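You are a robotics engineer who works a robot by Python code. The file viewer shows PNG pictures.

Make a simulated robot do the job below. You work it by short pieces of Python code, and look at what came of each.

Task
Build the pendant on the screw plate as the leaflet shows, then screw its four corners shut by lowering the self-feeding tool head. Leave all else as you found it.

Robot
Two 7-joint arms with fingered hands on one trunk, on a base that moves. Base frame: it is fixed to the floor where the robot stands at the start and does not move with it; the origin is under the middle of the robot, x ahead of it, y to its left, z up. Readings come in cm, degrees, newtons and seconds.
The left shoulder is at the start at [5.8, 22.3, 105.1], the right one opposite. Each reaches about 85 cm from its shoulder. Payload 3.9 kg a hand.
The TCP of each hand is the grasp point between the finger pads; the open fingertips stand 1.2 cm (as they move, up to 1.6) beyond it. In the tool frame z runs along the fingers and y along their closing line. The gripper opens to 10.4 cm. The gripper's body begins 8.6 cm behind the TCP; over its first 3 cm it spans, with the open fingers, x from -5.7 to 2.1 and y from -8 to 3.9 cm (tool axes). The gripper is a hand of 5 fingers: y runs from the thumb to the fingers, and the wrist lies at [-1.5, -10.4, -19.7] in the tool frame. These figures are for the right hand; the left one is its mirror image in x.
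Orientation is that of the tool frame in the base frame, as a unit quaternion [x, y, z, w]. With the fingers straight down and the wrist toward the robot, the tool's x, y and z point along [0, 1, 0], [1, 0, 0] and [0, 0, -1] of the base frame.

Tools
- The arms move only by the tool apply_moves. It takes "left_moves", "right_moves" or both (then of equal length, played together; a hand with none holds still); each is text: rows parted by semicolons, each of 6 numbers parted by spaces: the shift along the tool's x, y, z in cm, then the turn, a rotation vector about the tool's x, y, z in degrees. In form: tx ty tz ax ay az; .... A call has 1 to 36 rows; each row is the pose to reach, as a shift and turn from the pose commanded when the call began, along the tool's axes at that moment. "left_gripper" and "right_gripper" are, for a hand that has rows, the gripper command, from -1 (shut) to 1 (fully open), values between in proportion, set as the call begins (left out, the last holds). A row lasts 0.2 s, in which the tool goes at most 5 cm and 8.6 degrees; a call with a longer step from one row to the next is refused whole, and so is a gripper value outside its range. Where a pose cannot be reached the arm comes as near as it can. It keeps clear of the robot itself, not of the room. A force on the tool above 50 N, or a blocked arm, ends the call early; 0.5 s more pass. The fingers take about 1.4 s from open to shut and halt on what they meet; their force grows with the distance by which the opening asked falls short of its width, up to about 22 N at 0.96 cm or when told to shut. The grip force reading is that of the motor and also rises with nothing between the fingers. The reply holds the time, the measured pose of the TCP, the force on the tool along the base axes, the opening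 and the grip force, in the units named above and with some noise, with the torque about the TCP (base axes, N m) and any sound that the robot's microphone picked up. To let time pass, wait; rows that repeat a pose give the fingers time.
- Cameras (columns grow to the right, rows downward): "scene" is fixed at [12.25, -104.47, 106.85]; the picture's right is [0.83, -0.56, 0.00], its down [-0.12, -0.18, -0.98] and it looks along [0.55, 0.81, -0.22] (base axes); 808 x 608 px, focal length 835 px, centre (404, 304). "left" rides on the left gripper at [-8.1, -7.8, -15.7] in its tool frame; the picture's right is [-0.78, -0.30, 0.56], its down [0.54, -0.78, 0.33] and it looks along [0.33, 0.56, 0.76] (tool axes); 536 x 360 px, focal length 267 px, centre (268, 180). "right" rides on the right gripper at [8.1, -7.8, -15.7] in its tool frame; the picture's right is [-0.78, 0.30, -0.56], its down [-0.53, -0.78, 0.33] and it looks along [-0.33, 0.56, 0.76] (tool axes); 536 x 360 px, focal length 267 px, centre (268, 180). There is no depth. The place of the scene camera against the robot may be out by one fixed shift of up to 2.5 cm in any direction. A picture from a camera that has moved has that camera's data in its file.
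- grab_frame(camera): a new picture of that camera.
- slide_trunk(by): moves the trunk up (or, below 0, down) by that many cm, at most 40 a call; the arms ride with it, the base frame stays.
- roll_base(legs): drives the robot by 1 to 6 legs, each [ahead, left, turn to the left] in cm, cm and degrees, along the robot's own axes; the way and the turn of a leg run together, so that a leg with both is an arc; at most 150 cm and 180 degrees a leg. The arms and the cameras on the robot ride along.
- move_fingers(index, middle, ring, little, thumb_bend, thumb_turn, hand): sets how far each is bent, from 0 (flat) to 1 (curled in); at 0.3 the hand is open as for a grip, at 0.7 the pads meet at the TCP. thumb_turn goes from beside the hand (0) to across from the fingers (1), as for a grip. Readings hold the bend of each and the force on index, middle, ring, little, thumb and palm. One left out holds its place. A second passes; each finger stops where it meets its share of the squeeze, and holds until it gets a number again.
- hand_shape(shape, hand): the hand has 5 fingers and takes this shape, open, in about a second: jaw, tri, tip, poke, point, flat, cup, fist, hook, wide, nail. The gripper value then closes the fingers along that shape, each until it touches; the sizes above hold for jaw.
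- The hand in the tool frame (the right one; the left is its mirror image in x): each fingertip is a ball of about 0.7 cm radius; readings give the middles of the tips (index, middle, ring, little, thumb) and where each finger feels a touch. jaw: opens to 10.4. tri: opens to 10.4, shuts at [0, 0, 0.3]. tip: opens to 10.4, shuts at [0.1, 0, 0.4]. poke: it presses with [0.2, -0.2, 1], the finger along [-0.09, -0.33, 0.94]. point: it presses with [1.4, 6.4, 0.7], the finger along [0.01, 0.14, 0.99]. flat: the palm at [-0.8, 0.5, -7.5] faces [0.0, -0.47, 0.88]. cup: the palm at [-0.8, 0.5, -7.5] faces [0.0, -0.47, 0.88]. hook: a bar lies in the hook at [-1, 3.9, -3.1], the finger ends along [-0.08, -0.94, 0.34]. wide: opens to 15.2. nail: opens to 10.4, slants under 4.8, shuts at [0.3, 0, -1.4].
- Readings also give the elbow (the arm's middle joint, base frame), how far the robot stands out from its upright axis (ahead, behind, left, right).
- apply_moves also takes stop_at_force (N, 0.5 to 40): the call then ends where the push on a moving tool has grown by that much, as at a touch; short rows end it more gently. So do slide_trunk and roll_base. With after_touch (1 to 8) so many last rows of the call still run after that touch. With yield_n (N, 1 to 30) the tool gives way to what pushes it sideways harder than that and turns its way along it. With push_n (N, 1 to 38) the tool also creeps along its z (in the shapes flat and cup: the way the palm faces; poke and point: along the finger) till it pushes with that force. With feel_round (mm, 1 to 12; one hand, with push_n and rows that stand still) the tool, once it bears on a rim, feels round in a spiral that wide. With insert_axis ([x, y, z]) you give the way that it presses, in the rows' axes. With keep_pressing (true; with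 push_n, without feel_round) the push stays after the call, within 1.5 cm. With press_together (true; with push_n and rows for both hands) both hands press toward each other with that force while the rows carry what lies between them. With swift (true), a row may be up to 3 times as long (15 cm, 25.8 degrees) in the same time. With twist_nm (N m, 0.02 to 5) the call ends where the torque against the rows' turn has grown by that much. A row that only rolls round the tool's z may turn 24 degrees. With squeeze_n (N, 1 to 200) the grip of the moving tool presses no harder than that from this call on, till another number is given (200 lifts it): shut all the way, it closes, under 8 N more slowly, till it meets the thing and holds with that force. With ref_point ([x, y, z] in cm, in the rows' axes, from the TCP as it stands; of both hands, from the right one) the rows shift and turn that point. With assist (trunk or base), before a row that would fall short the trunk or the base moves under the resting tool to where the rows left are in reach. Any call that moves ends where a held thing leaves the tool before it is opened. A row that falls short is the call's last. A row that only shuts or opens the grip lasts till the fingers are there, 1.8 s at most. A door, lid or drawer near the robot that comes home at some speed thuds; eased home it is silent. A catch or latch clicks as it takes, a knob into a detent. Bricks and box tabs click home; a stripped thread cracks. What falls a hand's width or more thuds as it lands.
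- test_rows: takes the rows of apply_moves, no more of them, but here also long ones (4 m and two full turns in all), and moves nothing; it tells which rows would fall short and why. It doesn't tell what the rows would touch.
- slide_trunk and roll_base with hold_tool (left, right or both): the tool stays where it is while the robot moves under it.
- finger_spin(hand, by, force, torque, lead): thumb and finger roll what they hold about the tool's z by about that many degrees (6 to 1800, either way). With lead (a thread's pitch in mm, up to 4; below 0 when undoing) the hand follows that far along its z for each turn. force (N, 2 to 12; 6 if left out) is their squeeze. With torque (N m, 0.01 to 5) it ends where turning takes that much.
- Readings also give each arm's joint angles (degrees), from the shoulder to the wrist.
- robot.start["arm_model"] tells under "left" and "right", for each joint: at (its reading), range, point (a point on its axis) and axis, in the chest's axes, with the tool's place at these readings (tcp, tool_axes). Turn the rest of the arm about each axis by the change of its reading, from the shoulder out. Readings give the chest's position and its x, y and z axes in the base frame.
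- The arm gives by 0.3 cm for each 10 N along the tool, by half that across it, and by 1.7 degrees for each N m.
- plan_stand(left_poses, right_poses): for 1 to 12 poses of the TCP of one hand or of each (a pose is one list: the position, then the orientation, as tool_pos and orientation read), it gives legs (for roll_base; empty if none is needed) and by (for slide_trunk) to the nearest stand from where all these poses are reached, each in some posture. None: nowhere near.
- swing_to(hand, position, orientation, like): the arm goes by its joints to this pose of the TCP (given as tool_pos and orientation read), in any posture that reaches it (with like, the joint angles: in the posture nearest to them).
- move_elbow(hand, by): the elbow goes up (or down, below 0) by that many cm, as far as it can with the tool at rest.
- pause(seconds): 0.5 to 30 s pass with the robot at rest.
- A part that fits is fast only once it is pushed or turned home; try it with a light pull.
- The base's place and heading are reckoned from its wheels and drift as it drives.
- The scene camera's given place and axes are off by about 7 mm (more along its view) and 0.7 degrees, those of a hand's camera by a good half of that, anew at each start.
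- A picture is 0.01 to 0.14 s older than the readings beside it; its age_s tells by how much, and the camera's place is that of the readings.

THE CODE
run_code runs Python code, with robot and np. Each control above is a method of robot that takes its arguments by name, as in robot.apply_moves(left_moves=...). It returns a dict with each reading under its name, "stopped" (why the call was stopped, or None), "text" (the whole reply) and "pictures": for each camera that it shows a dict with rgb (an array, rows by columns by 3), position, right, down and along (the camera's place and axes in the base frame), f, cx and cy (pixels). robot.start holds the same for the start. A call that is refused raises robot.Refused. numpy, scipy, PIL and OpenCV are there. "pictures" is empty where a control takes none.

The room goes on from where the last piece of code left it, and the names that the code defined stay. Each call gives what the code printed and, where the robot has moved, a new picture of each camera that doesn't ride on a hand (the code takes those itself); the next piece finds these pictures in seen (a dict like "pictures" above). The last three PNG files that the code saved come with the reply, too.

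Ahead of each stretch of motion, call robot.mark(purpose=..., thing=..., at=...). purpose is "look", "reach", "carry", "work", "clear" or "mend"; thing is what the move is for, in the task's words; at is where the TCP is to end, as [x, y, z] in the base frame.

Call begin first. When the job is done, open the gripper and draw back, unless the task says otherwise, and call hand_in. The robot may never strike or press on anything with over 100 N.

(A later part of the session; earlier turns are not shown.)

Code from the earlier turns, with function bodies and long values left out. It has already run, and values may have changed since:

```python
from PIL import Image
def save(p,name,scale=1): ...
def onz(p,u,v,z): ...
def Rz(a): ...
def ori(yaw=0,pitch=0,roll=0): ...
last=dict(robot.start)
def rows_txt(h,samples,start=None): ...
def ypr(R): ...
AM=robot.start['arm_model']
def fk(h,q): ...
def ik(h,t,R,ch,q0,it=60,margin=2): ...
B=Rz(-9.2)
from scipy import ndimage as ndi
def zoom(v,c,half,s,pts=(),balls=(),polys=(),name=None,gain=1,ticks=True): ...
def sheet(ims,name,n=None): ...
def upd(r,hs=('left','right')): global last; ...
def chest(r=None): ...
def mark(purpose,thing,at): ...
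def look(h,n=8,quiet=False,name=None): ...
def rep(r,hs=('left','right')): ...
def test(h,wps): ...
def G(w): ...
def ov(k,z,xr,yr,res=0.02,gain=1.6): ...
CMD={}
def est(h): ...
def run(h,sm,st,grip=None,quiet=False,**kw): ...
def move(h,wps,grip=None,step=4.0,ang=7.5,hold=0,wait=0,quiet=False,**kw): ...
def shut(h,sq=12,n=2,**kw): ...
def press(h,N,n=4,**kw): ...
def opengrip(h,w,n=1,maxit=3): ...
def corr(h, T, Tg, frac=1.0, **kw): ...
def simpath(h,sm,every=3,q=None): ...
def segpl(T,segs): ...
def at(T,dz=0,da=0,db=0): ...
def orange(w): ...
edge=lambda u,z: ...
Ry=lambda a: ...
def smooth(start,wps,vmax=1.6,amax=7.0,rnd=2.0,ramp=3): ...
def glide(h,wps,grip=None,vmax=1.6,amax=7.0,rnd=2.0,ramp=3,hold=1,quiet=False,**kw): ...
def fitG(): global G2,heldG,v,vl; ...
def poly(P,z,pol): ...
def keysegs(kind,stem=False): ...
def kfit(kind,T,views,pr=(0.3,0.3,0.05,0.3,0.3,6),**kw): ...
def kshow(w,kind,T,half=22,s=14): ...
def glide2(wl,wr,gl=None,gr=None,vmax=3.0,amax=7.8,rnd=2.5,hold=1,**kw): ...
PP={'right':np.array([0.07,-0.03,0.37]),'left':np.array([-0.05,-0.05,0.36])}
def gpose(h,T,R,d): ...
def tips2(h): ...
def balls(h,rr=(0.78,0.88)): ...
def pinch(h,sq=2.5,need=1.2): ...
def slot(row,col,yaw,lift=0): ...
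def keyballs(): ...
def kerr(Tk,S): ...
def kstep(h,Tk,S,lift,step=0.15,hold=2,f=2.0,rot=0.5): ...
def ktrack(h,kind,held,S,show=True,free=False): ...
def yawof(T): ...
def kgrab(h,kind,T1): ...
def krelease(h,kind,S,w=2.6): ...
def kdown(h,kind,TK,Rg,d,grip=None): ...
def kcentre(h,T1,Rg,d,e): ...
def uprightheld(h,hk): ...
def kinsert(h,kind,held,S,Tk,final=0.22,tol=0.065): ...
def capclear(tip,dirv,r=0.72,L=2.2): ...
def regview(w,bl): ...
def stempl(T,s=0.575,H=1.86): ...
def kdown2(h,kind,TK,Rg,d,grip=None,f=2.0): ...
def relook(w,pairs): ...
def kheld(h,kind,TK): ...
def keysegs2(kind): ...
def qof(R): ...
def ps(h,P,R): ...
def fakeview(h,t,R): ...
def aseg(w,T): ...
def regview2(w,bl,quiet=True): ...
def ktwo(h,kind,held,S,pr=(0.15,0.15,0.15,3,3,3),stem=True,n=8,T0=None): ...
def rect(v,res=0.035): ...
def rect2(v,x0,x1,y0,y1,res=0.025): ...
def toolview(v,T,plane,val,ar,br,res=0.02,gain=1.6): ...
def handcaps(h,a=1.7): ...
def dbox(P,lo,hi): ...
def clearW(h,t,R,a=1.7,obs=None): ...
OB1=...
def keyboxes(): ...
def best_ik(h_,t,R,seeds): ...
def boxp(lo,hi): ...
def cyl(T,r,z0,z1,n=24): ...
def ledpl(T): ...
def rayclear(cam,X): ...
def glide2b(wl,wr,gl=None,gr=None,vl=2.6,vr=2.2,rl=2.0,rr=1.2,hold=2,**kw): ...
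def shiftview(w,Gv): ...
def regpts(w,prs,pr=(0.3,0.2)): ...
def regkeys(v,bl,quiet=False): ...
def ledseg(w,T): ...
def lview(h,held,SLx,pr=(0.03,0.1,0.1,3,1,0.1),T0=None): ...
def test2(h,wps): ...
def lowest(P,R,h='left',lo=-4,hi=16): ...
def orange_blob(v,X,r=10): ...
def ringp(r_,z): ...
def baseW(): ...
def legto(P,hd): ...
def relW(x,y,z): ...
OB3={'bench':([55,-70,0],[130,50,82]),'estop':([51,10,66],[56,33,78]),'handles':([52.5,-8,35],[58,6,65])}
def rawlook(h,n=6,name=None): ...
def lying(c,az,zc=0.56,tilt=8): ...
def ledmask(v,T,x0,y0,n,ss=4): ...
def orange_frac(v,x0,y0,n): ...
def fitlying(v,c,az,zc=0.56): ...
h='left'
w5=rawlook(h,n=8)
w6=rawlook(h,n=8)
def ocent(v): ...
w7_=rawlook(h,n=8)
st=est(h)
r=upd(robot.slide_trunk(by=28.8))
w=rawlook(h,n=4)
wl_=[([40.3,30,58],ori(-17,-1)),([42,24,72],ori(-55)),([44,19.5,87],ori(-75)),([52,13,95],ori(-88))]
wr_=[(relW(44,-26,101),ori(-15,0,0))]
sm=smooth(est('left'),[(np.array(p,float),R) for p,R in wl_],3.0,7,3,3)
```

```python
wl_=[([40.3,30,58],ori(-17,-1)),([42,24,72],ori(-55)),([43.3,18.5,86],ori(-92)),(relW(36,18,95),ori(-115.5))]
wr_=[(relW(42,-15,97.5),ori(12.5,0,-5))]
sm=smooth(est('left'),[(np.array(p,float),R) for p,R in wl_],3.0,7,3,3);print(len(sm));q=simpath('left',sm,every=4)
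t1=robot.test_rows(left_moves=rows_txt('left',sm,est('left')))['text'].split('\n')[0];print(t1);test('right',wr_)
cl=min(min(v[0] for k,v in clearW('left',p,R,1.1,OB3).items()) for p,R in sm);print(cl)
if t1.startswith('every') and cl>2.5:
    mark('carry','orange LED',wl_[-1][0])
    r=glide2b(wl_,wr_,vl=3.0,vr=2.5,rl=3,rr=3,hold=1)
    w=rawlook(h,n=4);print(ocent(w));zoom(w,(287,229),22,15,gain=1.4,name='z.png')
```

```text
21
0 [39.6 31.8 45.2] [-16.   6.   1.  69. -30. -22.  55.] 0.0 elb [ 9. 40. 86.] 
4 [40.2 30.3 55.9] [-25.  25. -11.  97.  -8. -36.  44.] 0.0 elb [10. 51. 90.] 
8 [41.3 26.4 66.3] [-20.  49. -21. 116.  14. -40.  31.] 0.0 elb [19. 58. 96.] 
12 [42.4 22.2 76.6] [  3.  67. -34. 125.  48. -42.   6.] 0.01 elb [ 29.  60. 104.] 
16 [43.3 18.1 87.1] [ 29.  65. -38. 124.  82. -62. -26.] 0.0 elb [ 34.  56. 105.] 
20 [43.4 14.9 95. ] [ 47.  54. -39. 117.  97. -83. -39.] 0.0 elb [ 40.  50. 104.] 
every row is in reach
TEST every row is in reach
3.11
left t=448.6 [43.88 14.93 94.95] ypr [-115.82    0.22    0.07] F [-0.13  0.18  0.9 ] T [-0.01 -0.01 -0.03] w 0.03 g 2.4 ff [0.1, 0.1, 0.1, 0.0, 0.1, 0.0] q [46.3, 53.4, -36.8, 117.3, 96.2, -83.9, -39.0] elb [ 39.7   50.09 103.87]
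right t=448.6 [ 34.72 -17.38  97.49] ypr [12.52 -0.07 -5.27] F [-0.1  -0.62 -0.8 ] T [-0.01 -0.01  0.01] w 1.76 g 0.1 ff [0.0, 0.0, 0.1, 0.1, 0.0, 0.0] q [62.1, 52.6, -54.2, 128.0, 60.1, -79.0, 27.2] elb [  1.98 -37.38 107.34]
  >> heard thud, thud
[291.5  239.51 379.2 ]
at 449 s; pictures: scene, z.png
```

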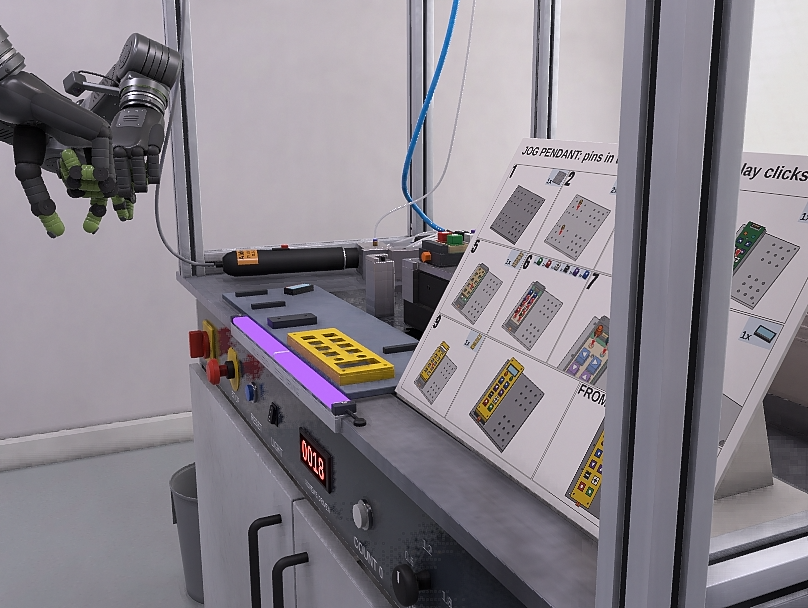

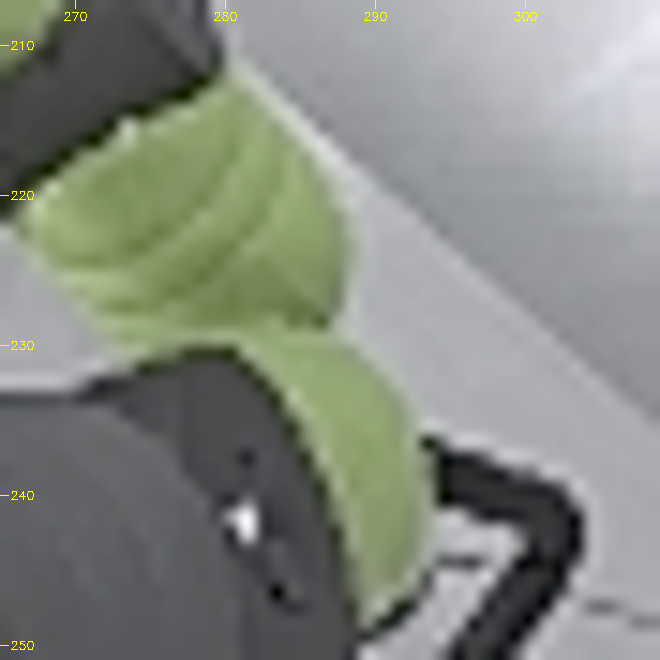

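```python
print(r['text'][:600])
wl=rawlook('left',n=8,name='a.png');wr=rawlook('right',n=8,name='b.png');sc=look('scene',n=4)
def findorange(v):
    c=v['rgb'].astype(float);m=(c[...,0]-c[...,2]>45)&(c[...,0]-c[...,1]>25)&(c[...,1]-c[...,2]>12)&(c[...,1]<0.72*c[...,0])
    lab,n=ndi.label(m);out=[]
    for i in range(1,n+1):
        yy,xx=np.nonzero(lab==i)
        if len(xx)>=2: out.append((round(xx.mean()+.5,1),round(yy.mean()+.5,1),len(xx),np.round(onz(v,xx.mean()+.5,yy.mean()+.5,0.6),1).tolist()))
    return out
for v in (wl,wr,sc): print(v['k'],findorange(v))
```

```text
time: 448.6
left_tool_pos: [45.7, 7.72, 94.95]
left_orientation: [0.954, -0.301, 0.0, 0.002]
left_contact_force: [-0.1, 0.2, 0.9]
left_ft_torque: [-0.01, -0.01, -0.03]
left_grip_width: 0.03
left_grasp_force: 2.4
left_shape: tip
left_bend: [0.7, 0.96, 0.98, 0.99, 0.69, 1.0]
left_finger forces: [0.1, 0.1, 0.1, 0.0, 0.1, 0.0]
left_fingertips: [[-0.11, 0.49, 0.46], [0.78, -0.43, -5.21], [2.51, -0.6, -6.11], [3.58, -0.71, -6.53], [-0.11, -0.77, 0.36]]
left_joint angles: [46.3, 53.4, -36.8, 117.3, 96.2, -83.9, -39.0]
left_elbow: [47.2, 43.1, 103.87]
right_tool_pos: [31.49, -22.71, 97.49]
right_orien
L295 [(np.float64(59.0), np.float64(64.5), 4, [137.7, -832.8, 0.6]), (np.float64(62.8), np.float64(66.7), 6, [130.9, -774.2, 0.6]), (np.float64(57.0), np.float64(69.5), 2, [149.1, -820.0, 0.6]), (np.float64(60.0), np.float64(70.5), 4, [142.5, -779.2, 0.6]), (np.float64(23.5), np.float64(80.2), 4, [303.4, -1293.7, 0.6]), (np.float64(28.5), np.float64(83.5), 3, [273.2, -1131.0, 0.6]), (np.float64(31.7), np.float64(85.2), 6, [257.2, -1049.9, 0.6]), (np.float64(43.0), np.float64(142.5), 2, [240.3, -551.9, 0.6]), (np.float64(469.2), np.float64(294.6), 29, [38.6, 25.4, 0.6]), (np.float64(342.0), np.float64(347.8),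 11, [81.2, 6.3, 0.6]), (np.float64(348.5), np.float64(353.0), 2, [80.7, 8.9, 0.6]), (np.float64(352.2), np.float64(357.6), 29, [80.8, 10.7, 0.6])]
R296 [(np.float64(74.9), np.float64(3.1), 31, [105.9, 65.1, 0.6]), (np.float64(82.9), np.float64(6.3), 9, [107.9, 63.2, 0.6]), (np.float64(329.8), np.float64(18.8), 3, [325.6, -5.4, 0.6]), (np.float64(319.9), np.float64(31.8), 54, [289.1, -8.6, 0.6]), (np.float64(272.5), np.float64(105.0), 6, [166.9, -23.8, 0.6]), (np.float64(279.9), np.float64(114.1), 5, [167.0, -31.4, 0.6]), (np.float64(282.8), np.float64(118.2), 3, [166.7, -34.7, 0.6]), (np.float64(288.5), np.float64(125.0), 2, [166.9, -40.7, 0.6]), (np.float64(290.0), np.float64(127.5), 4, [166.5, -42.6, 0.6]), (np.float64(292.0), np.float64(129.5), 2, [166.8, -44.6, 0.6]), (np.float64(298.3), np.float64(138.1), 10, [166.4, -51.8, 0.6]), (np.float64(231.0), np.float64(158.0), 4, [111.8, -27.4, 0.6])]
S297 [(np.float64(248.2), np.float64(254.8), 126, [196.4, 534.7, 0.6]), (np.float64(426.1), np.float64(256.4), 84, [316.6, 463.1, 0.6]), (np.float64(236.5), np.float64(253.0), 2, [190.4, 547.6, 0.6]), (np.float64(247.4), np.float64(262.3), 70, [186.9, 501.5, 0.6]), (np.float64(471.8), np.float64(284.2), 4, [294.0, 353.6, 0.6]), (np.float64(599.3), np.float64(330.4), 43, [292.8, 223.0, 0.6]), (np.float64(208.1), np.float64(337.4), 25, [112.7, 298.9, 0.6]), (np.float64(217.5), np.float64(332.5), 3, [119.1, 306.3, 0.6]), (np.float64(334.4), np.float64(334.7), 10, [170.4, 275.5, 0.6]), (np.float64(218.5), np.float64(335.5), 3, [118.1, 300.2, 0.6]), (np.float64(325.9), np.float64(334.7), 9, [166.6, 277.3, 0.6]), (np.float64(310.0), np.float64(336.5), 8, [158.3, 277.7, 0.6]), (np.float64(290.9), np.float64(338.3), 5, [148.8, 278.7, 0.6]), (np.float64(302.5), np.float64(337.5), 3, [154.4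, 277.6, 0.6]), (np.float64(309.0), np.float64(338.5), 2, [156.6, 274.3, 0.6]), (np.float64(314.0), np.float64(338.5), 2, [158.8, 273.2, 0.6]), (np.float64(340.8), np.float64(340.0), 15, [169.5, 264.6, 0.6]), (np.float64(332.4), np.float64(339.6), 8, [166.2, 267.2, 0.6]), (np.float64(291.2), np.float64(340.8), 3, [147.5, 274.1, 0.6]), (np.float64(303.3), np.float64(350.3), 117, [147.4, 255.6, 0.6]), (np.float64(316.0), np.float64(341.5), 4, [157.8, 267.5, 0.6]), (np.float64(320.0), np.float64(341.5), 2, [159.6, 266.7, 0.6]), (np.float64(290.8), np.float64(343.2), 3, [146.0, 270.1, 0.6]), (np.float64(293.0), np.float64(342.5), 2, [147.3, 270.8, 0.6]), (np.float64(309.9), np.float64(342.7), 5, [154.5, 266.8, 0.6]), (np.float64(322.3), np.float64(343.1), 5, [159.6, 263.4, 0.6]), (np.float64(347.0), np.float64(345.0), 22, [168.9, 254.8, 0.6]), (np.float64(338.8), np.float64(345.8), 4, [165.0, 255.4, 0.6]), (np.float64(352.0), np.float64(345.5), 2, [170.7, 253.0, 0.6]), (np.float64(326.0), np.float64(346.5), 4, [159.1, 256.9, 0.6]), (np.float64(316.8), np.float64(347.8), 3, [154.4, 256.7, 0.6]), (np.float64(320.5), np.float64(347.5), 3, [156.2, 256.5, 0.6]), (np.float64(329.8), np.float64(348.2), 3, [159.7, 253.4, 0.6]), (np.float64(228.5), np.float64(349.0), 2, [116.6, 273.5, 0.6]), (np.float64(357.2), np.float64(350.9), 18, [169.4, 243.3, 0.6]), (np.float64(347.0), np.float64(350.5), 4, [165.4, 246.1, 0.6]), (np.float64(227.5), np.float64(352.0), 2, [115.0, 268.7, 0.6]), (np.float64(330.0), np.float64(352.5), 4, [157.2, 246.5, 0.6]), (np.float64(323.8), np.float64(353.8), 4, [153.9, 245.8, 0.6]), (np.float64(338.2), np.float64(354.2), 4, [159.6, 242.1, 0.6]), (np.float64(364.8), np.float64(356.2), 3, [169.3, 233.7, 0.6]), (np.float64(358.0), np.float64(356.5), 2, [166.3, 234.6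, 0.6]), (np.float64(211.8), np.float64(359.0), 11, [105.9, 260.7, 0.6]), (np.float64(326.4), np.float64(368.6), 205, [147.0, 223.7, 0.6]), (np.float64(217.3), np.float64(361.0), 10, [107.3, 256.4, 0.6]), (np.float64(337.0), np.float64(358.5), 2, [156.6, 235.9, 0.6]), (np.float64(341.9), np.float64(359.1), 5, [158.2, 234.1, 0.6]), (np.float64(372.5), np.float64(358.5), 3, [170.9, 228.8, 0.6]), (np.float64(335.0), np.float64(359.5), 2, [155.3, 234.9, 0.6]), (np.float64(367.5), np.float64(359.5), 5, [168.3, 228.3, 0.6]), (np.float64(358.0), np.float64(360.5), 4, [163.9, 228.8, 0.6]), (np.float64(374.5), np.float64(362.3), 23, [169.4, 223.0, 0.6]), (np.float64(350.0), np.float64(361.5), 4, [160.1, 229.0, 0.6]), (np.float64(345.0), np.float64(362.5), 4, [157.6, 228.5, 0.6]), (np.float64(432.6), np.float64(365.4), 11, [190.2, 207.3, 0.6]), (np.float64(336.1), np.float64(363.7), 5, [153.4, 228.6, 0.6]), (np.float64(384.0), np.float64(368.5), 2, [169.4, 212.6, 0.6]), (np.float64(521.5), np.float64(369.0), 2, [221.8, 185.5, 0.6]), (np.float64(344.0), np.float64(370.5), 2, [152.8, 217.7, 0.6]), (np.float64(506.0), np.float64(373.8), 15, [212.3, 182.7, 0.6]), (np.float64(347.0), np.float64(373.5), 2, [152.4, 213.2, 0.6]), (np.float64(485.8), np.float64(402.2), 26, [186.4, 155.9, 0.6]), (np.float64(479.5), np.float64(407.0), 2, [181.6, 152.4, 0.6]), (np.float64(479.5), np.float64(418.5), 7, [175.4, 141.9, 0.6]), (np.float64(602.2), np.float64(442.2), 3, [200.7, 104.6, 0.6]), (np.float64(579.6), np.float64(485.5), 13, [173.6, 80.9, 0.6]), (np.float64(583.4), np.float64(487.3), 18, [173.9, 79.4, 0.6]), (np.float64(578.7), np.float64(503.6), 13, [166.2, 71.5, 0.6])]
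at 449 s; pictures: a.png, b.png
```

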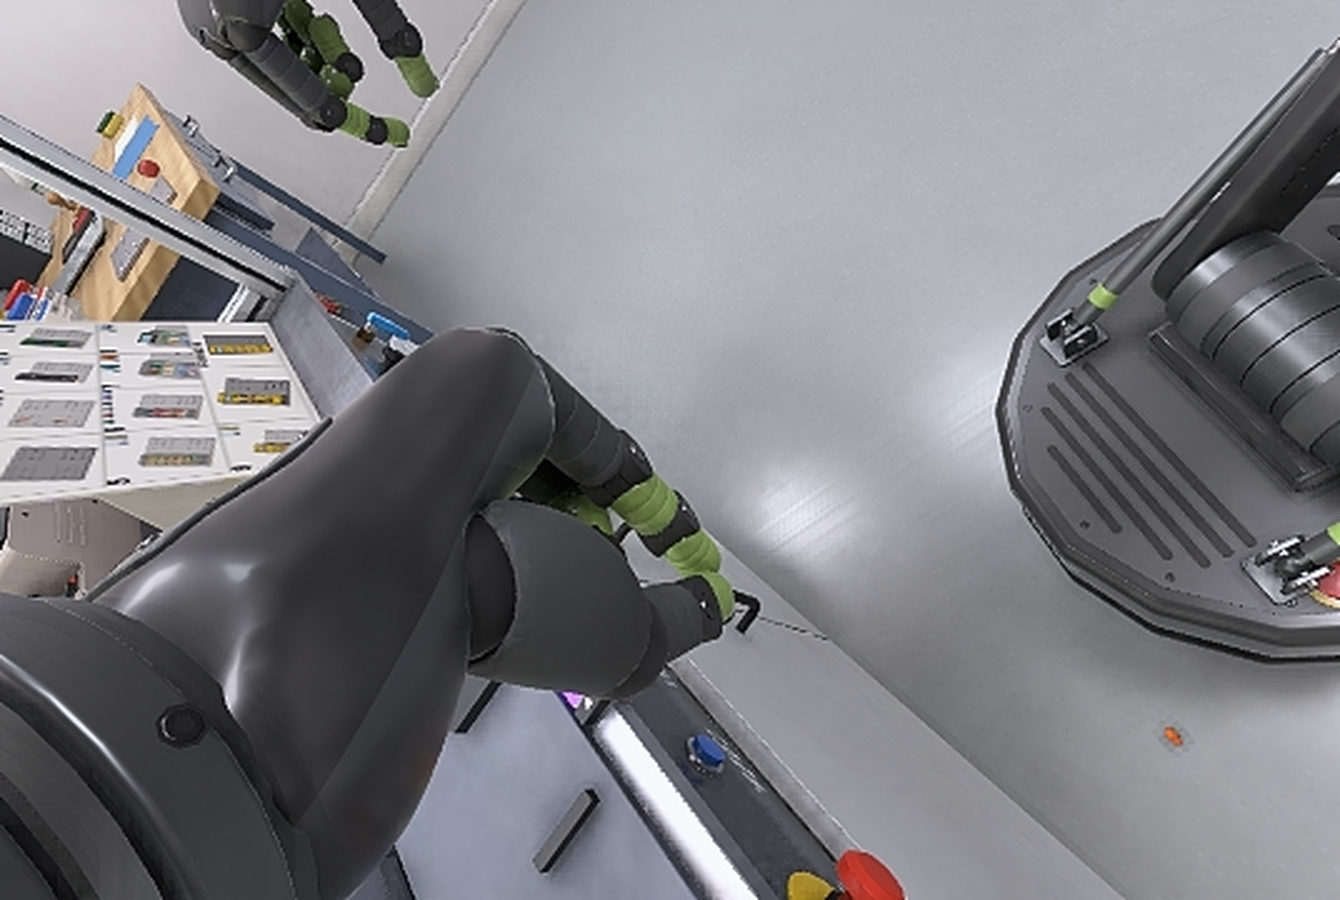

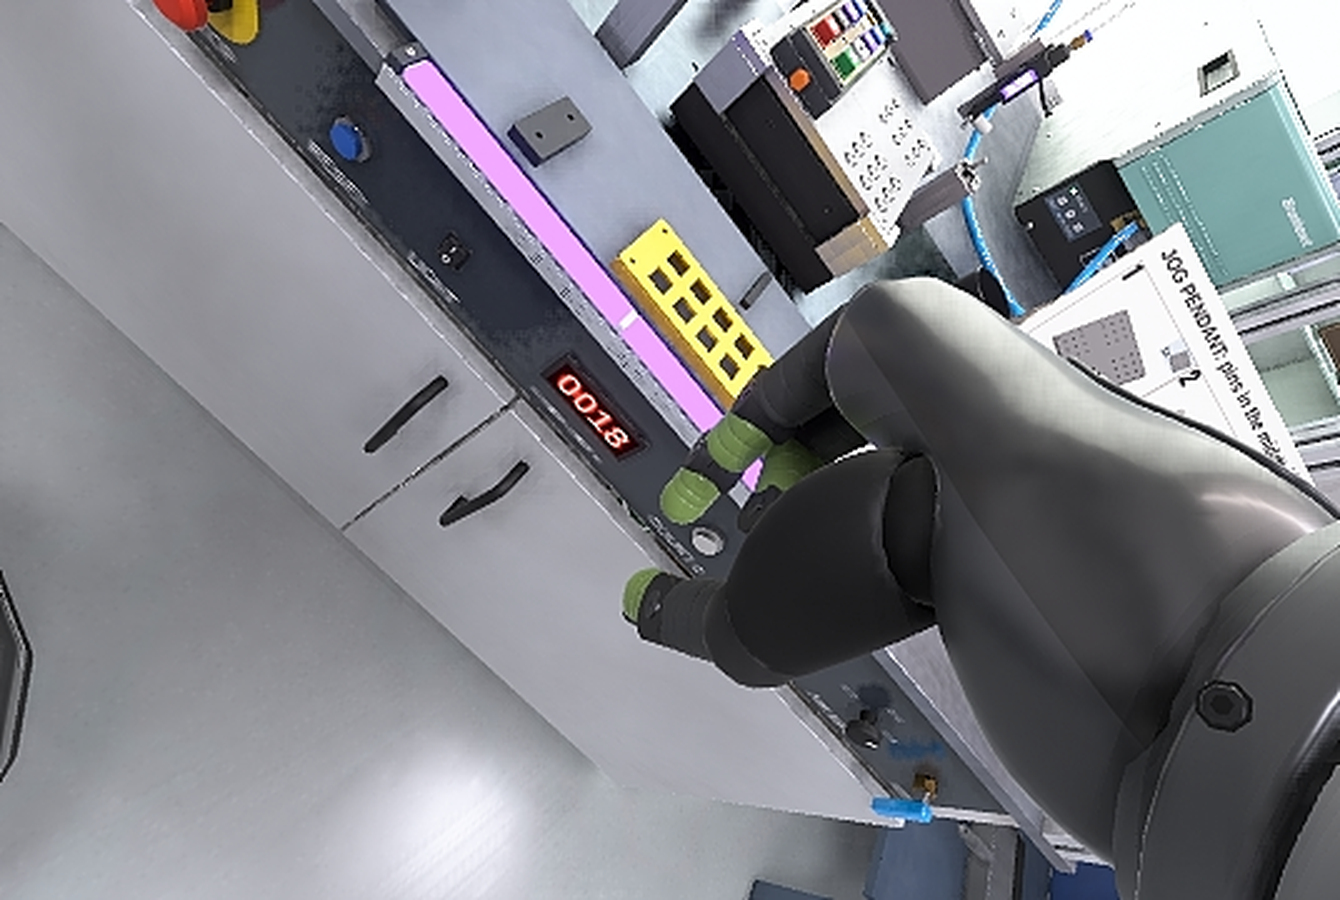

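```python
def qpath(h,sm,q0,ch):
    q=np.array(q0,float);Q=[q]
    for p,R in sm: q,e,P=ik(h,p,R,ch,q);Q.append(q)
    return np.array(Q)
def drift(h,Q,dt=0.2):
    """integral of Jdot*qdot at the TCP, tool axes, cm/s"""
    out=[np.zeros(3)]
    for a_,b_ in zip(Q[:-1],Q[1:]):
        m=(a_+b_)/2;d=(b_-a_);p0,R,_,_=fk(h,m);acc=(fk(h,m+d/2)[0]+fk(h,m-d/2)[0]-2*p0)*4/dt**2
        out.append(out[-1]-R.T@acc*dt)
    return np.array(out)
ch=chest()
Q=qpath('left',sm,[-14.3,4.6,3.8,65.3,-32.6,-20.3,56.8],ch);print('failed move',np.round(drift('left',Q)[::3],1).tolist())
# lift off the floor
chl=(B.T@np.array([15.44,6.83,84.58]),B.T@np.array([[0.7081,-0.4861,-0.5121],[0.5662,0.8243,0.0004],[0.4219,-0.2902,0.8589]]).T)
s2=smooth((np.array([39.5,31.93,2.2]),ori(4.6,-1.6)),[(np.array([39.8,31.95,15.2]),ori(4.6,-1.6))],2.2,7,2,3)
print('floor lift',np.round(drift('left',qpath('left',s2,[14.1,15.3,-29.0,41.0,-87.5,-26.2,145.7],chl))[-1],1))
chh=(B.T@np.array([22.72,-11.83,117.41]),B.T@np.array([[0.9866,-0.1577,-0.042],[0.1578,0.9875,-0.0007],[0.0416,-0.0059,0.9991]]).T)
t=np.array([60.1,-7.6,83.3]);R=ori(-15,2,15);Te=(np.array([85.37,-8.36,94.2]),ori(-89,2,15))
s3=smooth((t,R),[(t+[0,0,4.5],R),(np.array([68,-5,95.]),ori(-45,2,15)),(Te[0]+[-2.5,1.2,2.7],Te[1]),(Te[0]+[0,0,1.5],Te[1]),Te],2.3,7,1.8,3)
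print('purple key (measured +0.01,+0.04,+0.08)',np.round(drift('left',qpath('left',s3,[73.4,13.5,-106,122.9,26.1,-102.3,91.6],chh))[-1],1))
o=orange_blob(wl,np.array([38.6,25.4,0.6]),8);c=onz(wl,*o,0.6);print(c)
Image.fromarray(ov(wl,0.6,(c[0]-3,c[0]+3),(c[1]-3,c[1]+3),res=0.01,gain=1.2)).save('z.png')
```

```text
failed move [[0.0, 0.0, 0.0], [9.4, 11.8, -1.5], [18.8, 24.0, -3.4], [20.9, 35.7, -6.0], [20.1, 46.4, -7.3], [24.0, 50.7, -4.3], [29.5, 52.1, 0.7], [31.6, 52.9, 2.9]]
floor lift [2.5 2.7 5.5]
purple key (measured +0.01,+0.04,+0.08) [ -6.  -10.4  23.3]
[38.57 25.37  0.6 ]
at 449 s; pictures: z.png
```

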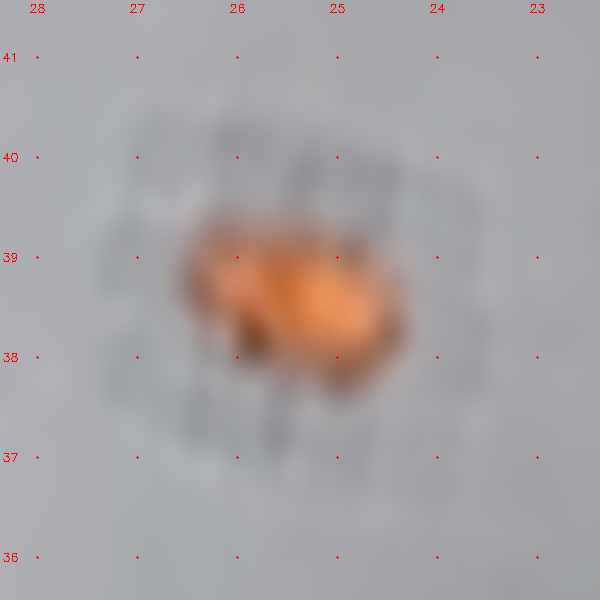

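```python
def handover(P,RL,phi):
    """P: middle of the left pinch; thumb on the LED's top"""
    a=-RL[:,1];c=-RL[:,2];tl=P-RL@PP['left']
    zR=-(np.cos(np.radians(phi))*a-np.sin(np.radians(phi))*c);xR=(-a-np.cos(np.radians(phi))*zR)/np.sin(np.radians(phi));RR=np.stack([xR,np.cross(zR,xR),zR],1)
    tr=P+0.55*a-0.25*c-RR@PP['right'];return (tl,RL),(tr,RR)
def hh(TLp,TRp,al=1.6,ar=1.7):
    A,NA=handcaps('left',al);Bc,NB=handcaps('right',ar);PA=A[:,:3]@TLp[1].T+TLp[0];PB=Bc[:,:3]@TRp[1].T+TRp[0]
    d=np.linalg.norm(PA[:,None]-PB[None],axis=-1)-A[:,3:]-Bc[None,:,3];i,j=np.unravel_index(d.argmin(),d.shape);return round(float(d.min()),2),int(NA[i]),int(NB[j])
OBH={k:v for k,v in OB1.items() if k!='mat'};OBH.update(mat=([55,-60,60],[120,60,81.3]),post2=([73.9,-0.5,80],[76.9,2.6,89.1]),holder=([58.3,-3.2,80],[64.5,-0.8,82.2]),disp=([66.5,14.5,80],[71,18.5,82.2]),pend=([77,-13,89],[95.5,-6.5,92.9]),tool=([57,28,80],[100,42,88.5]))
def margin(h_,q):
    lo,hi=np.array(AM[h_]['range']).T;return round(float(np.minimum(q-lo,hi-q).min()))
res=[]
sdL=[[86,33,-88,64,113,-61,-48],[74,14,-106,123,26,-102,92],[46,53,-37,117,96,-84,-39],[30,30,-40,90,0,-30,0]];sdR=[[96,30,-112,93,18,-21,26],[62,52,-54,128,60,-79,27],[30,30,-40,90,0,-30,0],[100,28,-112,85,104,-26,-49]]
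ch=chh
for yw in (-45,-20,0,20):
  for rl in (-90,-70,-50):
    for pt in (0,30,60):
      for phi in (35,50):
        RL=ori(yw,pt,rl)
        for z in (86,88,90,93,96):
            TLp,TRp=handover(np.array([65,4,z],float),RL,phi)
            m=min(min(v[0] for v in clearW('left',*TLp,1.6,OBH).values()),min(v[0] for v in clearW('right',*TRp,1.7,OBH).values()))
            if m>1.5: break
        else: continue
        ql,el=best_ik('left',*TLp,sdL);qr,er=best_ik('right',*TRp,sdR)
        if el<0.1 and er<0.1: res.append((z,yw,pt,rl,phi,hh(TLp,TRp),np.round(ypr(TRp[1])).tolist(),np.round(ql).tolist(),np.round(qr).tolist()))
res.sort()
for x in res[:30]: print(x)
print(len(res))
```

```text
solution.py:74: UserWarning: Gimbal lock detected. Setting third angle to zero since it is not possible to uniquely determine all angles.
(90, -45, 0, -70, 35, (0.32, 1, 1), [45.0, -70.0, -125.0], [34.0, 41.0, -37.0, 84.0, 123.0, -75.0, -7.0], [41.0, -10.0, -93.0, 95.0, -27.0, -106.0, -76.0])
(90, -45, 0, -70, 50, (0.33, 1, 1), [45.0, -70.0, -140.0], [34.0, 41.0, -37.0, 84.0, 123.0, -75.0, -7.0], [86.0, -21.0, -131.0, 104.0, 17.0, -102.0, -32.0])
(90, -45, 0, -50, 35, (0.32, 1, 1), [45.0, -50.0, -125.0], [36.0, 45.0, -37.0, 97.0, 107.0, -70.0, -2.0], [71.0, -21.0, -126.0, 91.0, 0.0, -113.0, -24.0])
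(90, -20, 0, -70, 35, (0.32, 1, 1), [70.0, -70.0, -125.0], [99.0, 55.0, -143.0, 104.0, 46.0, 35.0, 101.0], [96.0, -21.0, -136.0, 113.0, 16.0, -89.0, -22.0])
(90, -20, 0, -70, 50, (0.33, 1, 1), [70.0, -70.0, -140.0], [99.0, 55.0, -143.0, 104.0, 46.0, 35.0, 101.0], [86.0, -3.0, -133.0, 117.0, -9.0, -83.0, -44.0])
(90, -20, 0, -50, 35, (0.32, 1, 1), [70.0, -50.0, -125.0], [23.0, 55.0, -33.0, 115.0, 90.0, -45.0, 25.0], [79.0, -10.0, -134.0, 109.0, -14.0, -97.0, -22.0])
(90, 0, 0, -70, 35, (0.32, 1, 1), [90.0, -70.0, -125.0], [28.0, 68.0, -61.0, 119.0, -1.0, 2.0, 134.0], [51.0, 20.0, -97.0, 120.0, -15.0, -62.0, -89.0])
(90, 0, 0, -50, 35, (0.32, 1, 1), [90.0, -50.0, -125.0], [11.0, 56.0, -27.0, 128.0, 52.0, -39.0, 64.0], [78.0, 7.0, -133.0, 114.0, -36.0, -72.0, -28.0])
(90, 20, 0, -90, 35, (0.32, 1, 1), [-125.0, -90.0, 0.0], [-16.0, 35.0, -15.0, 119.0, -54.0, 6.0, 170.0], [111.0, -5.0, -145.0, 122.0, -8.0, -50.0, -42.0])
(90, 20, 0, -90, 50, (0.33, 1, 1), [-110.0, -90.0, 0.0], [-16.0, 35.0, -15.0, 119.0, -54.0, 6.0, 170.0], [101.0, 14.0, -134.0, 117.0, -11.0, -27.0, -70.0])
(90, 20, 0, -70, 35, (0.32, 1, 1), [110.0, -70.0, -125.0], [-16.0, 27.0, -6.0, 130.0, 41.0, -33.0, 61.0], [94.0, 12.0, -138.0, 118.0, -31.0, -46.0, -37.0])
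(93, -45, 0, -50, 50, (0.33, 1, 1), [45.0, -50.0, -140.0], [38.0, 46.0, -36.0, 100.0, 108.0, -71.0, 2.0], [80.0, -21.0, -134.0, 101.0, -1.0, -111.0, -25.0])
(93, -45, 30, -50, 35, (0.32, 1, 1), [14.0, -42.0, -167.0], [22.0, 45.0, -26.0, 99.0, 125.0, -61.0, -35.0], [55.0, -13.0, -121.0, 83.0, -40.0, -112.0, -61.0])
(93, -45, 30, -50, 50, (0.33, 1, 1), [14.0, -42.0, 178.0], [22.0, 45.0, -26.0, 99.0, 125.0, -61.0, -35.0], [21.0, 3.0, -82.0, 91.0, -84.0, -66.0, -86.0])
(93, -20, 0, -50, 50, (0.33, 1, 1), [70.0, -50.0, -140.0], [83.0, 69.0, -104.0, 118.0, 118.0, -18.0, 16.0], [81.0, -3.0, -136.0, 113.0, -29.0, -90.0, -31.0])
(93, -20, 30, -50, 35, (0.32, 1, 1), [39.0, -42.0, -167.0], [29.0, 69.0, -56.0, 118.0, -9.0, 13.0, 109.0], [76.0, -15.0, -145.0, 98.0, -28.0, -108.0, -36.0])
(93, 0, 0, -70, 50, (0.33, 1, 1), [90.0, -70.0, -140.0], [36.0, 72.0, -65.0, 123.0, 5.0, -0.0, 132.0], [97.0, 7.0, -138.0, 122.0, -24.0, -59.0, -39.0])
(93, 0, 0, -50, 50, (0.33, 1, 1), [90.0, -50.0, -140.0], [14.0, 58.0, -27.0, 131.0, 54.0, -42.0, 68.0], [67.0, 23.0, -116.0, 114.0, -53.0, -47.0, -41.0])
(93, 0, 30, -70, 35, (0.32, 1, 1), [36.0, -54.0, 176.0], [-3.0, 51.0, -23.0, 117.0, 161.0, -16.0, -64.0], [85.0, -7.0, -145.0, 110.0, -29.0, -93.0, -47.0])
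(93, 0, 30, -70, 50, (0.33, 1, 1), [36.0, -54.0, 161.0], [-3.0, 51.0, -23.0, 117.0, 161.0, -16.0, -64.0], [84.0, 6.0, -141.0, 111.0, -45.0, -74.0, -58.0])
(93, 20, 0, -70, 50, (0.33, 1, 1), [110.0, -70.0, -140.0], [76.0, 69.0, -120.0, 135.0, 138.0, 43.0, 8.0], [92.0, 23.0, -130.0, 115.0, -51.0, -24.0, -35.0])
(93, 20, 0, -50, 35, (0.32, 1, 1), [110.0, -50.0, -125.0], [44.0, 67.0, -70.0, 141.0, 8.0, -52.0, 129.0], [62.0, 31.0, -104.0, 116.0, -43.0, -24.0, -47.0])
(93, 20, 0, -50, 50, (0.33, 1, 1), [110.0, -50.0, -140.0], [44.0, 67.0, -70.0, 141.0, 8.0, -52.0, 129.0], [62.0, 32.0, -104.0, 107.0, -106.0, -16.0, 6.0])
(93, 20, 30, -90, 35, (0.32, 1, 1), [20.0, -60.0, 145.0], [-16.0, 10.0, 3.0, 112.0, -57.0, 37.0, 140.0], [93.0, -0.0, -145.0, 117.0, -29.0, -78.0, -61.0])
(93, 20, 30, -90, 50, (0.33, 1, 1), [20.0, -60.0, 130.0], [-16.0, 10.0, 3.0, 112.0, -57.0, 37.0, 140.0], [7.0, 12.0, -39.0, 116.0, -144.0, 40.0, -45.0])
(93, 20, 30, -70, 35, (0.32, 1, 1), [56.0, -54.0, 176.0], [9.0, 62.0, -54.0, 127.0, 102.0, 34.0, -6.0], [81.0, 13.0, -136.0, 109.0, -58.0, -62.0, -47.0])
(93, 20, 30, -70, 50, (0.33, 1, 1), [56.0, -54.0, 161.0], [9.0, 62.0, -54.0, 127.0, 102.0, 34.0, -6.0], [3.0, 4.0, -27.0, 105.0, -104.0, 46.0, -79.0])
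(96, -45, 0, -90, 35, (0.32, 1, 1), [170.0, -90.0, 0.0], [34.0, 40.0, -36.0, 81.0, 138.0, -78.0, -0.0], [89.0, -21.0, -108.0, 98.0, 45.0, -109.0, -50.0])
(96, -45, 0, -90, 50, (0.33, 1, 1), [-175.0, -90.0, 0.0], [34.0, 40.0, -36.0, 81.0, 138.0, -78.0, -0.0], [96.0, -16.0, -112.0, 110.0, 41.0, -99.0, -53.0])
(96, -45, 30, -70, 35, (0.32, 1, 1), [-9.0, -54.0, 176.0], [96.0, 45.0, -141.0, 86.0, 36.0, 72.0, 92.0], [40.0, -11.0, -97.0, 90.0, -51.0, -108.0, -96.0])
40
at 449 s; pictures: none, as the robot has not moved
```

```python
import inspect
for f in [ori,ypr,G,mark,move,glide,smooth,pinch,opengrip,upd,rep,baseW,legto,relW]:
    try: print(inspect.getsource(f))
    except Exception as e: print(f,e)
```

```text
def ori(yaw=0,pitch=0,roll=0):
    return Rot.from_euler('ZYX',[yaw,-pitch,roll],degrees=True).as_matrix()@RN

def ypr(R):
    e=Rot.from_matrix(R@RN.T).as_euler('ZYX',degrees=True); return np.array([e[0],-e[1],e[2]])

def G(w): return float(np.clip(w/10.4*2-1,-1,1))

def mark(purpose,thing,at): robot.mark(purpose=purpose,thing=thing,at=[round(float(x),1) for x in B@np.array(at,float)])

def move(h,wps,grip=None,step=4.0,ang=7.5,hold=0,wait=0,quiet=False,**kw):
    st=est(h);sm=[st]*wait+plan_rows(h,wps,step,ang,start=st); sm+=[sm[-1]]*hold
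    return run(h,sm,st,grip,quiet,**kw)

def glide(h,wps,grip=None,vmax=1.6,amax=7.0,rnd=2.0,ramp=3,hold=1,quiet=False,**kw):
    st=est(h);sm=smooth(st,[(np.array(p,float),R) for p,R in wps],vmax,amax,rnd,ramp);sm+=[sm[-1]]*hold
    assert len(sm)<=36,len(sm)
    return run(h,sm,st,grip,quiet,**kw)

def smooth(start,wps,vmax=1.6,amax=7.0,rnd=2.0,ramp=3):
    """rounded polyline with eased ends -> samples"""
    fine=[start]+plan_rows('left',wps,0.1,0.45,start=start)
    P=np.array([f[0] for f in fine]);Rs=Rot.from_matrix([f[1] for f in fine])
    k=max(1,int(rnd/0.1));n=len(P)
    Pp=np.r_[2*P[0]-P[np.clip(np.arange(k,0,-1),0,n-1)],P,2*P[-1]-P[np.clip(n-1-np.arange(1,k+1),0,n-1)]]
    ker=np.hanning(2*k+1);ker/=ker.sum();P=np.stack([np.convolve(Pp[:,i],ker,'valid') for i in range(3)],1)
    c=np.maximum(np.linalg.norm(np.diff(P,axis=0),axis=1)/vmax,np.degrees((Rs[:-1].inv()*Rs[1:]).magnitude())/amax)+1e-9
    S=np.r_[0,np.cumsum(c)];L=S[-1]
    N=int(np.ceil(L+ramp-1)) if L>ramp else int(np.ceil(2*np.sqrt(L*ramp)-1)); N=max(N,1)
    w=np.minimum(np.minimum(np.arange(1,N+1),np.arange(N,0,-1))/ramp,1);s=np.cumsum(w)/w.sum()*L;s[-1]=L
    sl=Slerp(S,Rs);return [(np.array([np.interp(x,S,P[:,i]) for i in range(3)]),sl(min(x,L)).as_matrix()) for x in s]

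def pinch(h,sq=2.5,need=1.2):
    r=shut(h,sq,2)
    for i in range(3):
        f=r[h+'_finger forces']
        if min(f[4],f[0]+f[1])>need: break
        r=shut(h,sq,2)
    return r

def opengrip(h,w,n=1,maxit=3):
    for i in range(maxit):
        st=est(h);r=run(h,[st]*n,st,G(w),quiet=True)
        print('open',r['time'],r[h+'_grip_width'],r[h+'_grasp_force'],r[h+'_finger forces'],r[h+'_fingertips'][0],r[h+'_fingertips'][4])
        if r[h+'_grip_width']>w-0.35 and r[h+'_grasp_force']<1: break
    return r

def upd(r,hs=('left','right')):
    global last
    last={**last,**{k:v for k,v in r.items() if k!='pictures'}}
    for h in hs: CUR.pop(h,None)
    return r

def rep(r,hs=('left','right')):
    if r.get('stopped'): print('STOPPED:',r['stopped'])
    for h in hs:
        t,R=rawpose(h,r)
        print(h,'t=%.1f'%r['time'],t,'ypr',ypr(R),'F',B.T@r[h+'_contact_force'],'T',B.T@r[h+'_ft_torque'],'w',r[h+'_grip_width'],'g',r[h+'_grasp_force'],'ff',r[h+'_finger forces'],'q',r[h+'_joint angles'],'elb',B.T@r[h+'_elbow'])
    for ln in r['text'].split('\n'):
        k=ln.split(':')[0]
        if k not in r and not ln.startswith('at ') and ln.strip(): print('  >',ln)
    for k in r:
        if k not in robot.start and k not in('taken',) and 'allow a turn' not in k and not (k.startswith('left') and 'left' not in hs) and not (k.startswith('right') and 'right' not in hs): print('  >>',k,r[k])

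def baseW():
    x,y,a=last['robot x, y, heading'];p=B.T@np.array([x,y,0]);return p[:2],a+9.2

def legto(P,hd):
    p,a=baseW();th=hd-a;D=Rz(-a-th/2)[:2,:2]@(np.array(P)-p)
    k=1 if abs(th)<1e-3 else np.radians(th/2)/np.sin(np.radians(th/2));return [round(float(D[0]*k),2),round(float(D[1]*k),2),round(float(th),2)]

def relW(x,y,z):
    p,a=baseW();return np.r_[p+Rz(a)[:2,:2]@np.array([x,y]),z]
at 449 s; pictures: none, as the robot has not moved
```

```python
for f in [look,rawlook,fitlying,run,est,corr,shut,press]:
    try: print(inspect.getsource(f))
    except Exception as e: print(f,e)
r=robot.grab_frame('scene');save(r['pictures']['scene'],'s.png')
vl=rawlook('left',4,'l.png');vr=rawlook('right',4,'r.png')
print(OB3,PP,baseW(),last['chest'] if 'chest' in last else '')
```

```text
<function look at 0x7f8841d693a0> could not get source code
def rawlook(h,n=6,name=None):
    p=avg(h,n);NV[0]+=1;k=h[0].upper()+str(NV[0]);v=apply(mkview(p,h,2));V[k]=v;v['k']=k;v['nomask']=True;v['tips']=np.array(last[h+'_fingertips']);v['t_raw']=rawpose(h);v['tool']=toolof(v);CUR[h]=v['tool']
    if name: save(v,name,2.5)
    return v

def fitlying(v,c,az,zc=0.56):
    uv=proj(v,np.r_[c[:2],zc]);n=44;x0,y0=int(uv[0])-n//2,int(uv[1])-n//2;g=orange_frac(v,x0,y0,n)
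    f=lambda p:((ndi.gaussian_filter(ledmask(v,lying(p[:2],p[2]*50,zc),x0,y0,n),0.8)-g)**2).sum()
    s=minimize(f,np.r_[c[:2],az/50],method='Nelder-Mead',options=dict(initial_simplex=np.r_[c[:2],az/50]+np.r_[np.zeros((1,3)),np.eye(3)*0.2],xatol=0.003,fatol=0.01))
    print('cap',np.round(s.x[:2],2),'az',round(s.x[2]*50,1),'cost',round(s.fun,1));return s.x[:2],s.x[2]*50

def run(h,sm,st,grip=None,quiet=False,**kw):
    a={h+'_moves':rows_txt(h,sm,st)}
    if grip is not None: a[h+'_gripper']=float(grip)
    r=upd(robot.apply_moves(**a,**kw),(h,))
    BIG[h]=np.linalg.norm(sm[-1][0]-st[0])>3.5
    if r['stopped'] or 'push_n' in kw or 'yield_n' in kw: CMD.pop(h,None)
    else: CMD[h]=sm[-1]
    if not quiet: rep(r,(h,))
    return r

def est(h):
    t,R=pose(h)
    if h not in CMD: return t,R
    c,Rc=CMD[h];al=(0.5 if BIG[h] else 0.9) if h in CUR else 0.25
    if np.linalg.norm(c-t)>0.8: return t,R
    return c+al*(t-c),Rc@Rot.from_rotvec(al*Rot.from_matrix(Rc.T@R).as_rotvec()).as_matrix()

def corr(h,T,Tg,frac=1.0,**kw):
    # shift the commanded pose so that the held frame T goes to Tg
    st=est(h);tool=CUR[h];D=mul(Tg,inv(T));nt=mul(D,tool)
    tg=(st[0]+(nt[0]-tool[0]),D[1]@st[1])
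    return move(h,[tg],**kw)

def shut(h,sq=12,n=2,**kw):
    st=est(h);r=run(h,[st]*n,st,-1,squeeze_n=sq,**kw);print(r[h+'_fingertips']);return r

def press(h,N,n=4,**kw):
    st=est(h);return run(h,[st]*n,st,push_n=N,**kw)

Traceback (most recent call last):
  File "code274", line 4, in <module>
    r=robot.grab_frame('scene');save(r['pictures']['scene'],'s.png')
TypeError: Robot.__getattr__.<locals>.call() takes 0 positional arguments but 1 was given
at 449 s; pictures: none, as the robot has not moved
```

```python
r=robot.grab_frame(camera='scene');save(r['pictures']['scene'],'s.png')
vl=rawlook('left',4,'l.png');vr=rawlook('right',4,'r.png')
print(OB3,PP,baseW());print(r['text'])
```

```text
{'bench': ([55, -70, 0], [130, 50, 82]), 'estop': ([51, 10, 66], [56, 33, 78]), 'handles': ([52.5, -8, 35], [58, 6, 65])} {'right': array([ 0.  , -0.03,  0.37]), 'left': array([ 0.  , -0.05,  0.36])} (array([ 3.2 , 14.14]), -25.500000000000004)
taken
at 449 s; pictures: s.png, l.png, r.png
```

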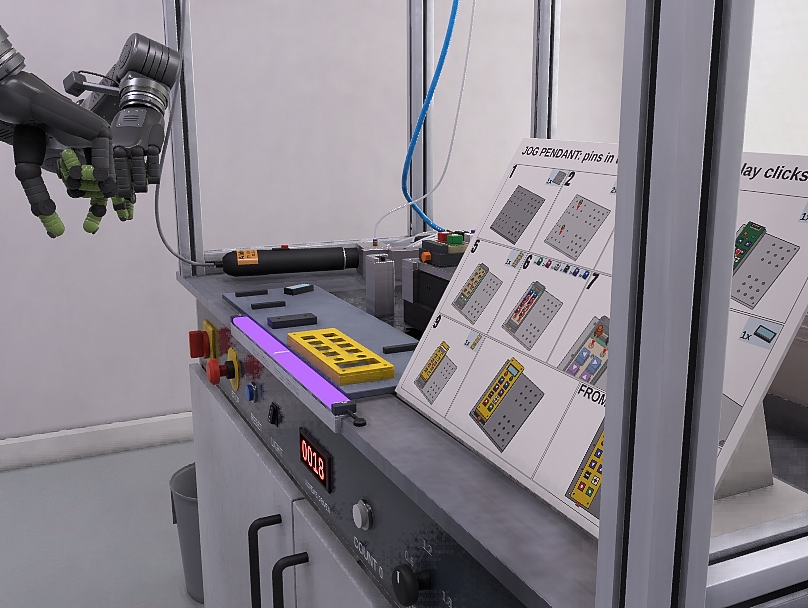

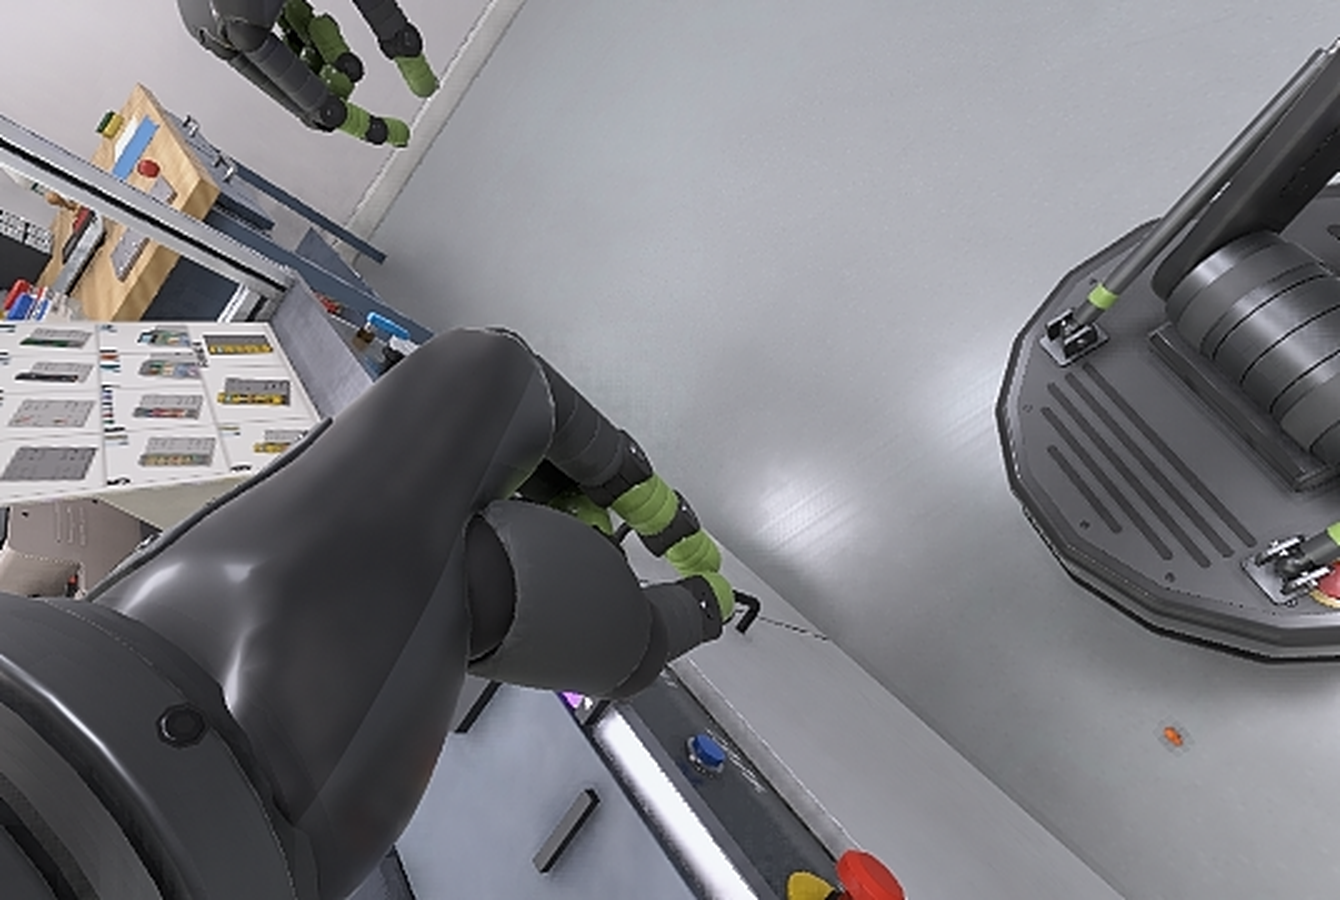

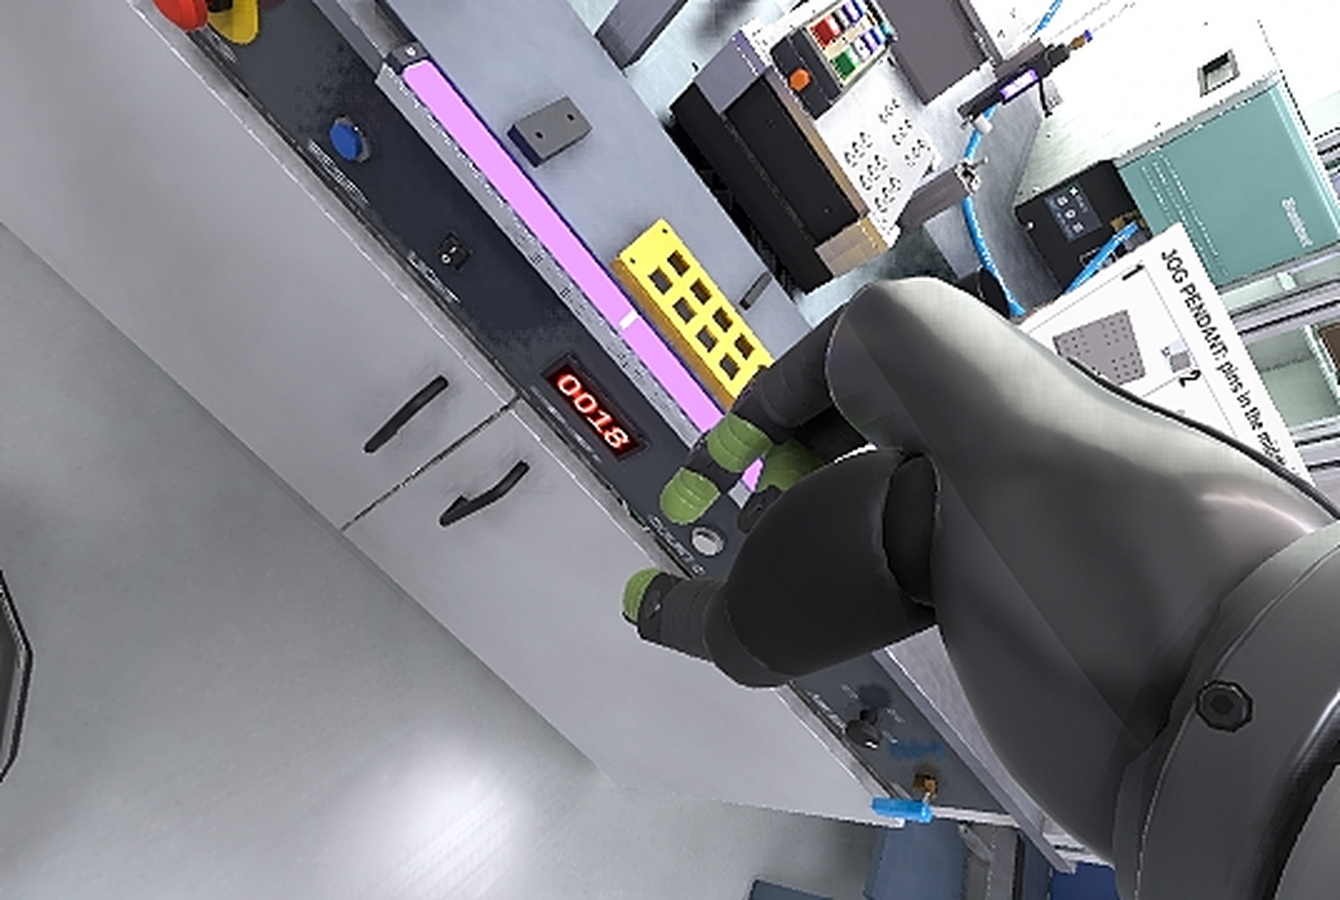

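```python
print(chl,chest())
lowc=chl
# chest low relative to base
print(baseW())
```

```text
(array([14.15,  9.21, 84.58]), array([[ 0.78,  0.43,  0.46],
       [-0.37,  0.9 , -0.22],
       [-0.51,  0.  ,  0.86]])) (array([  1.7 ,  15.12, 117.35]), array([[ 0.9 ,  0.43,  0.04],
       [-0.43,  0.9 , -0.02],
       [-0.04, -0.  ,  1.  ]]))
(array([ 3.2 , 14.14]), -25.500000000000004)
at 449 s; pictures: none, as the robot has not moved
```

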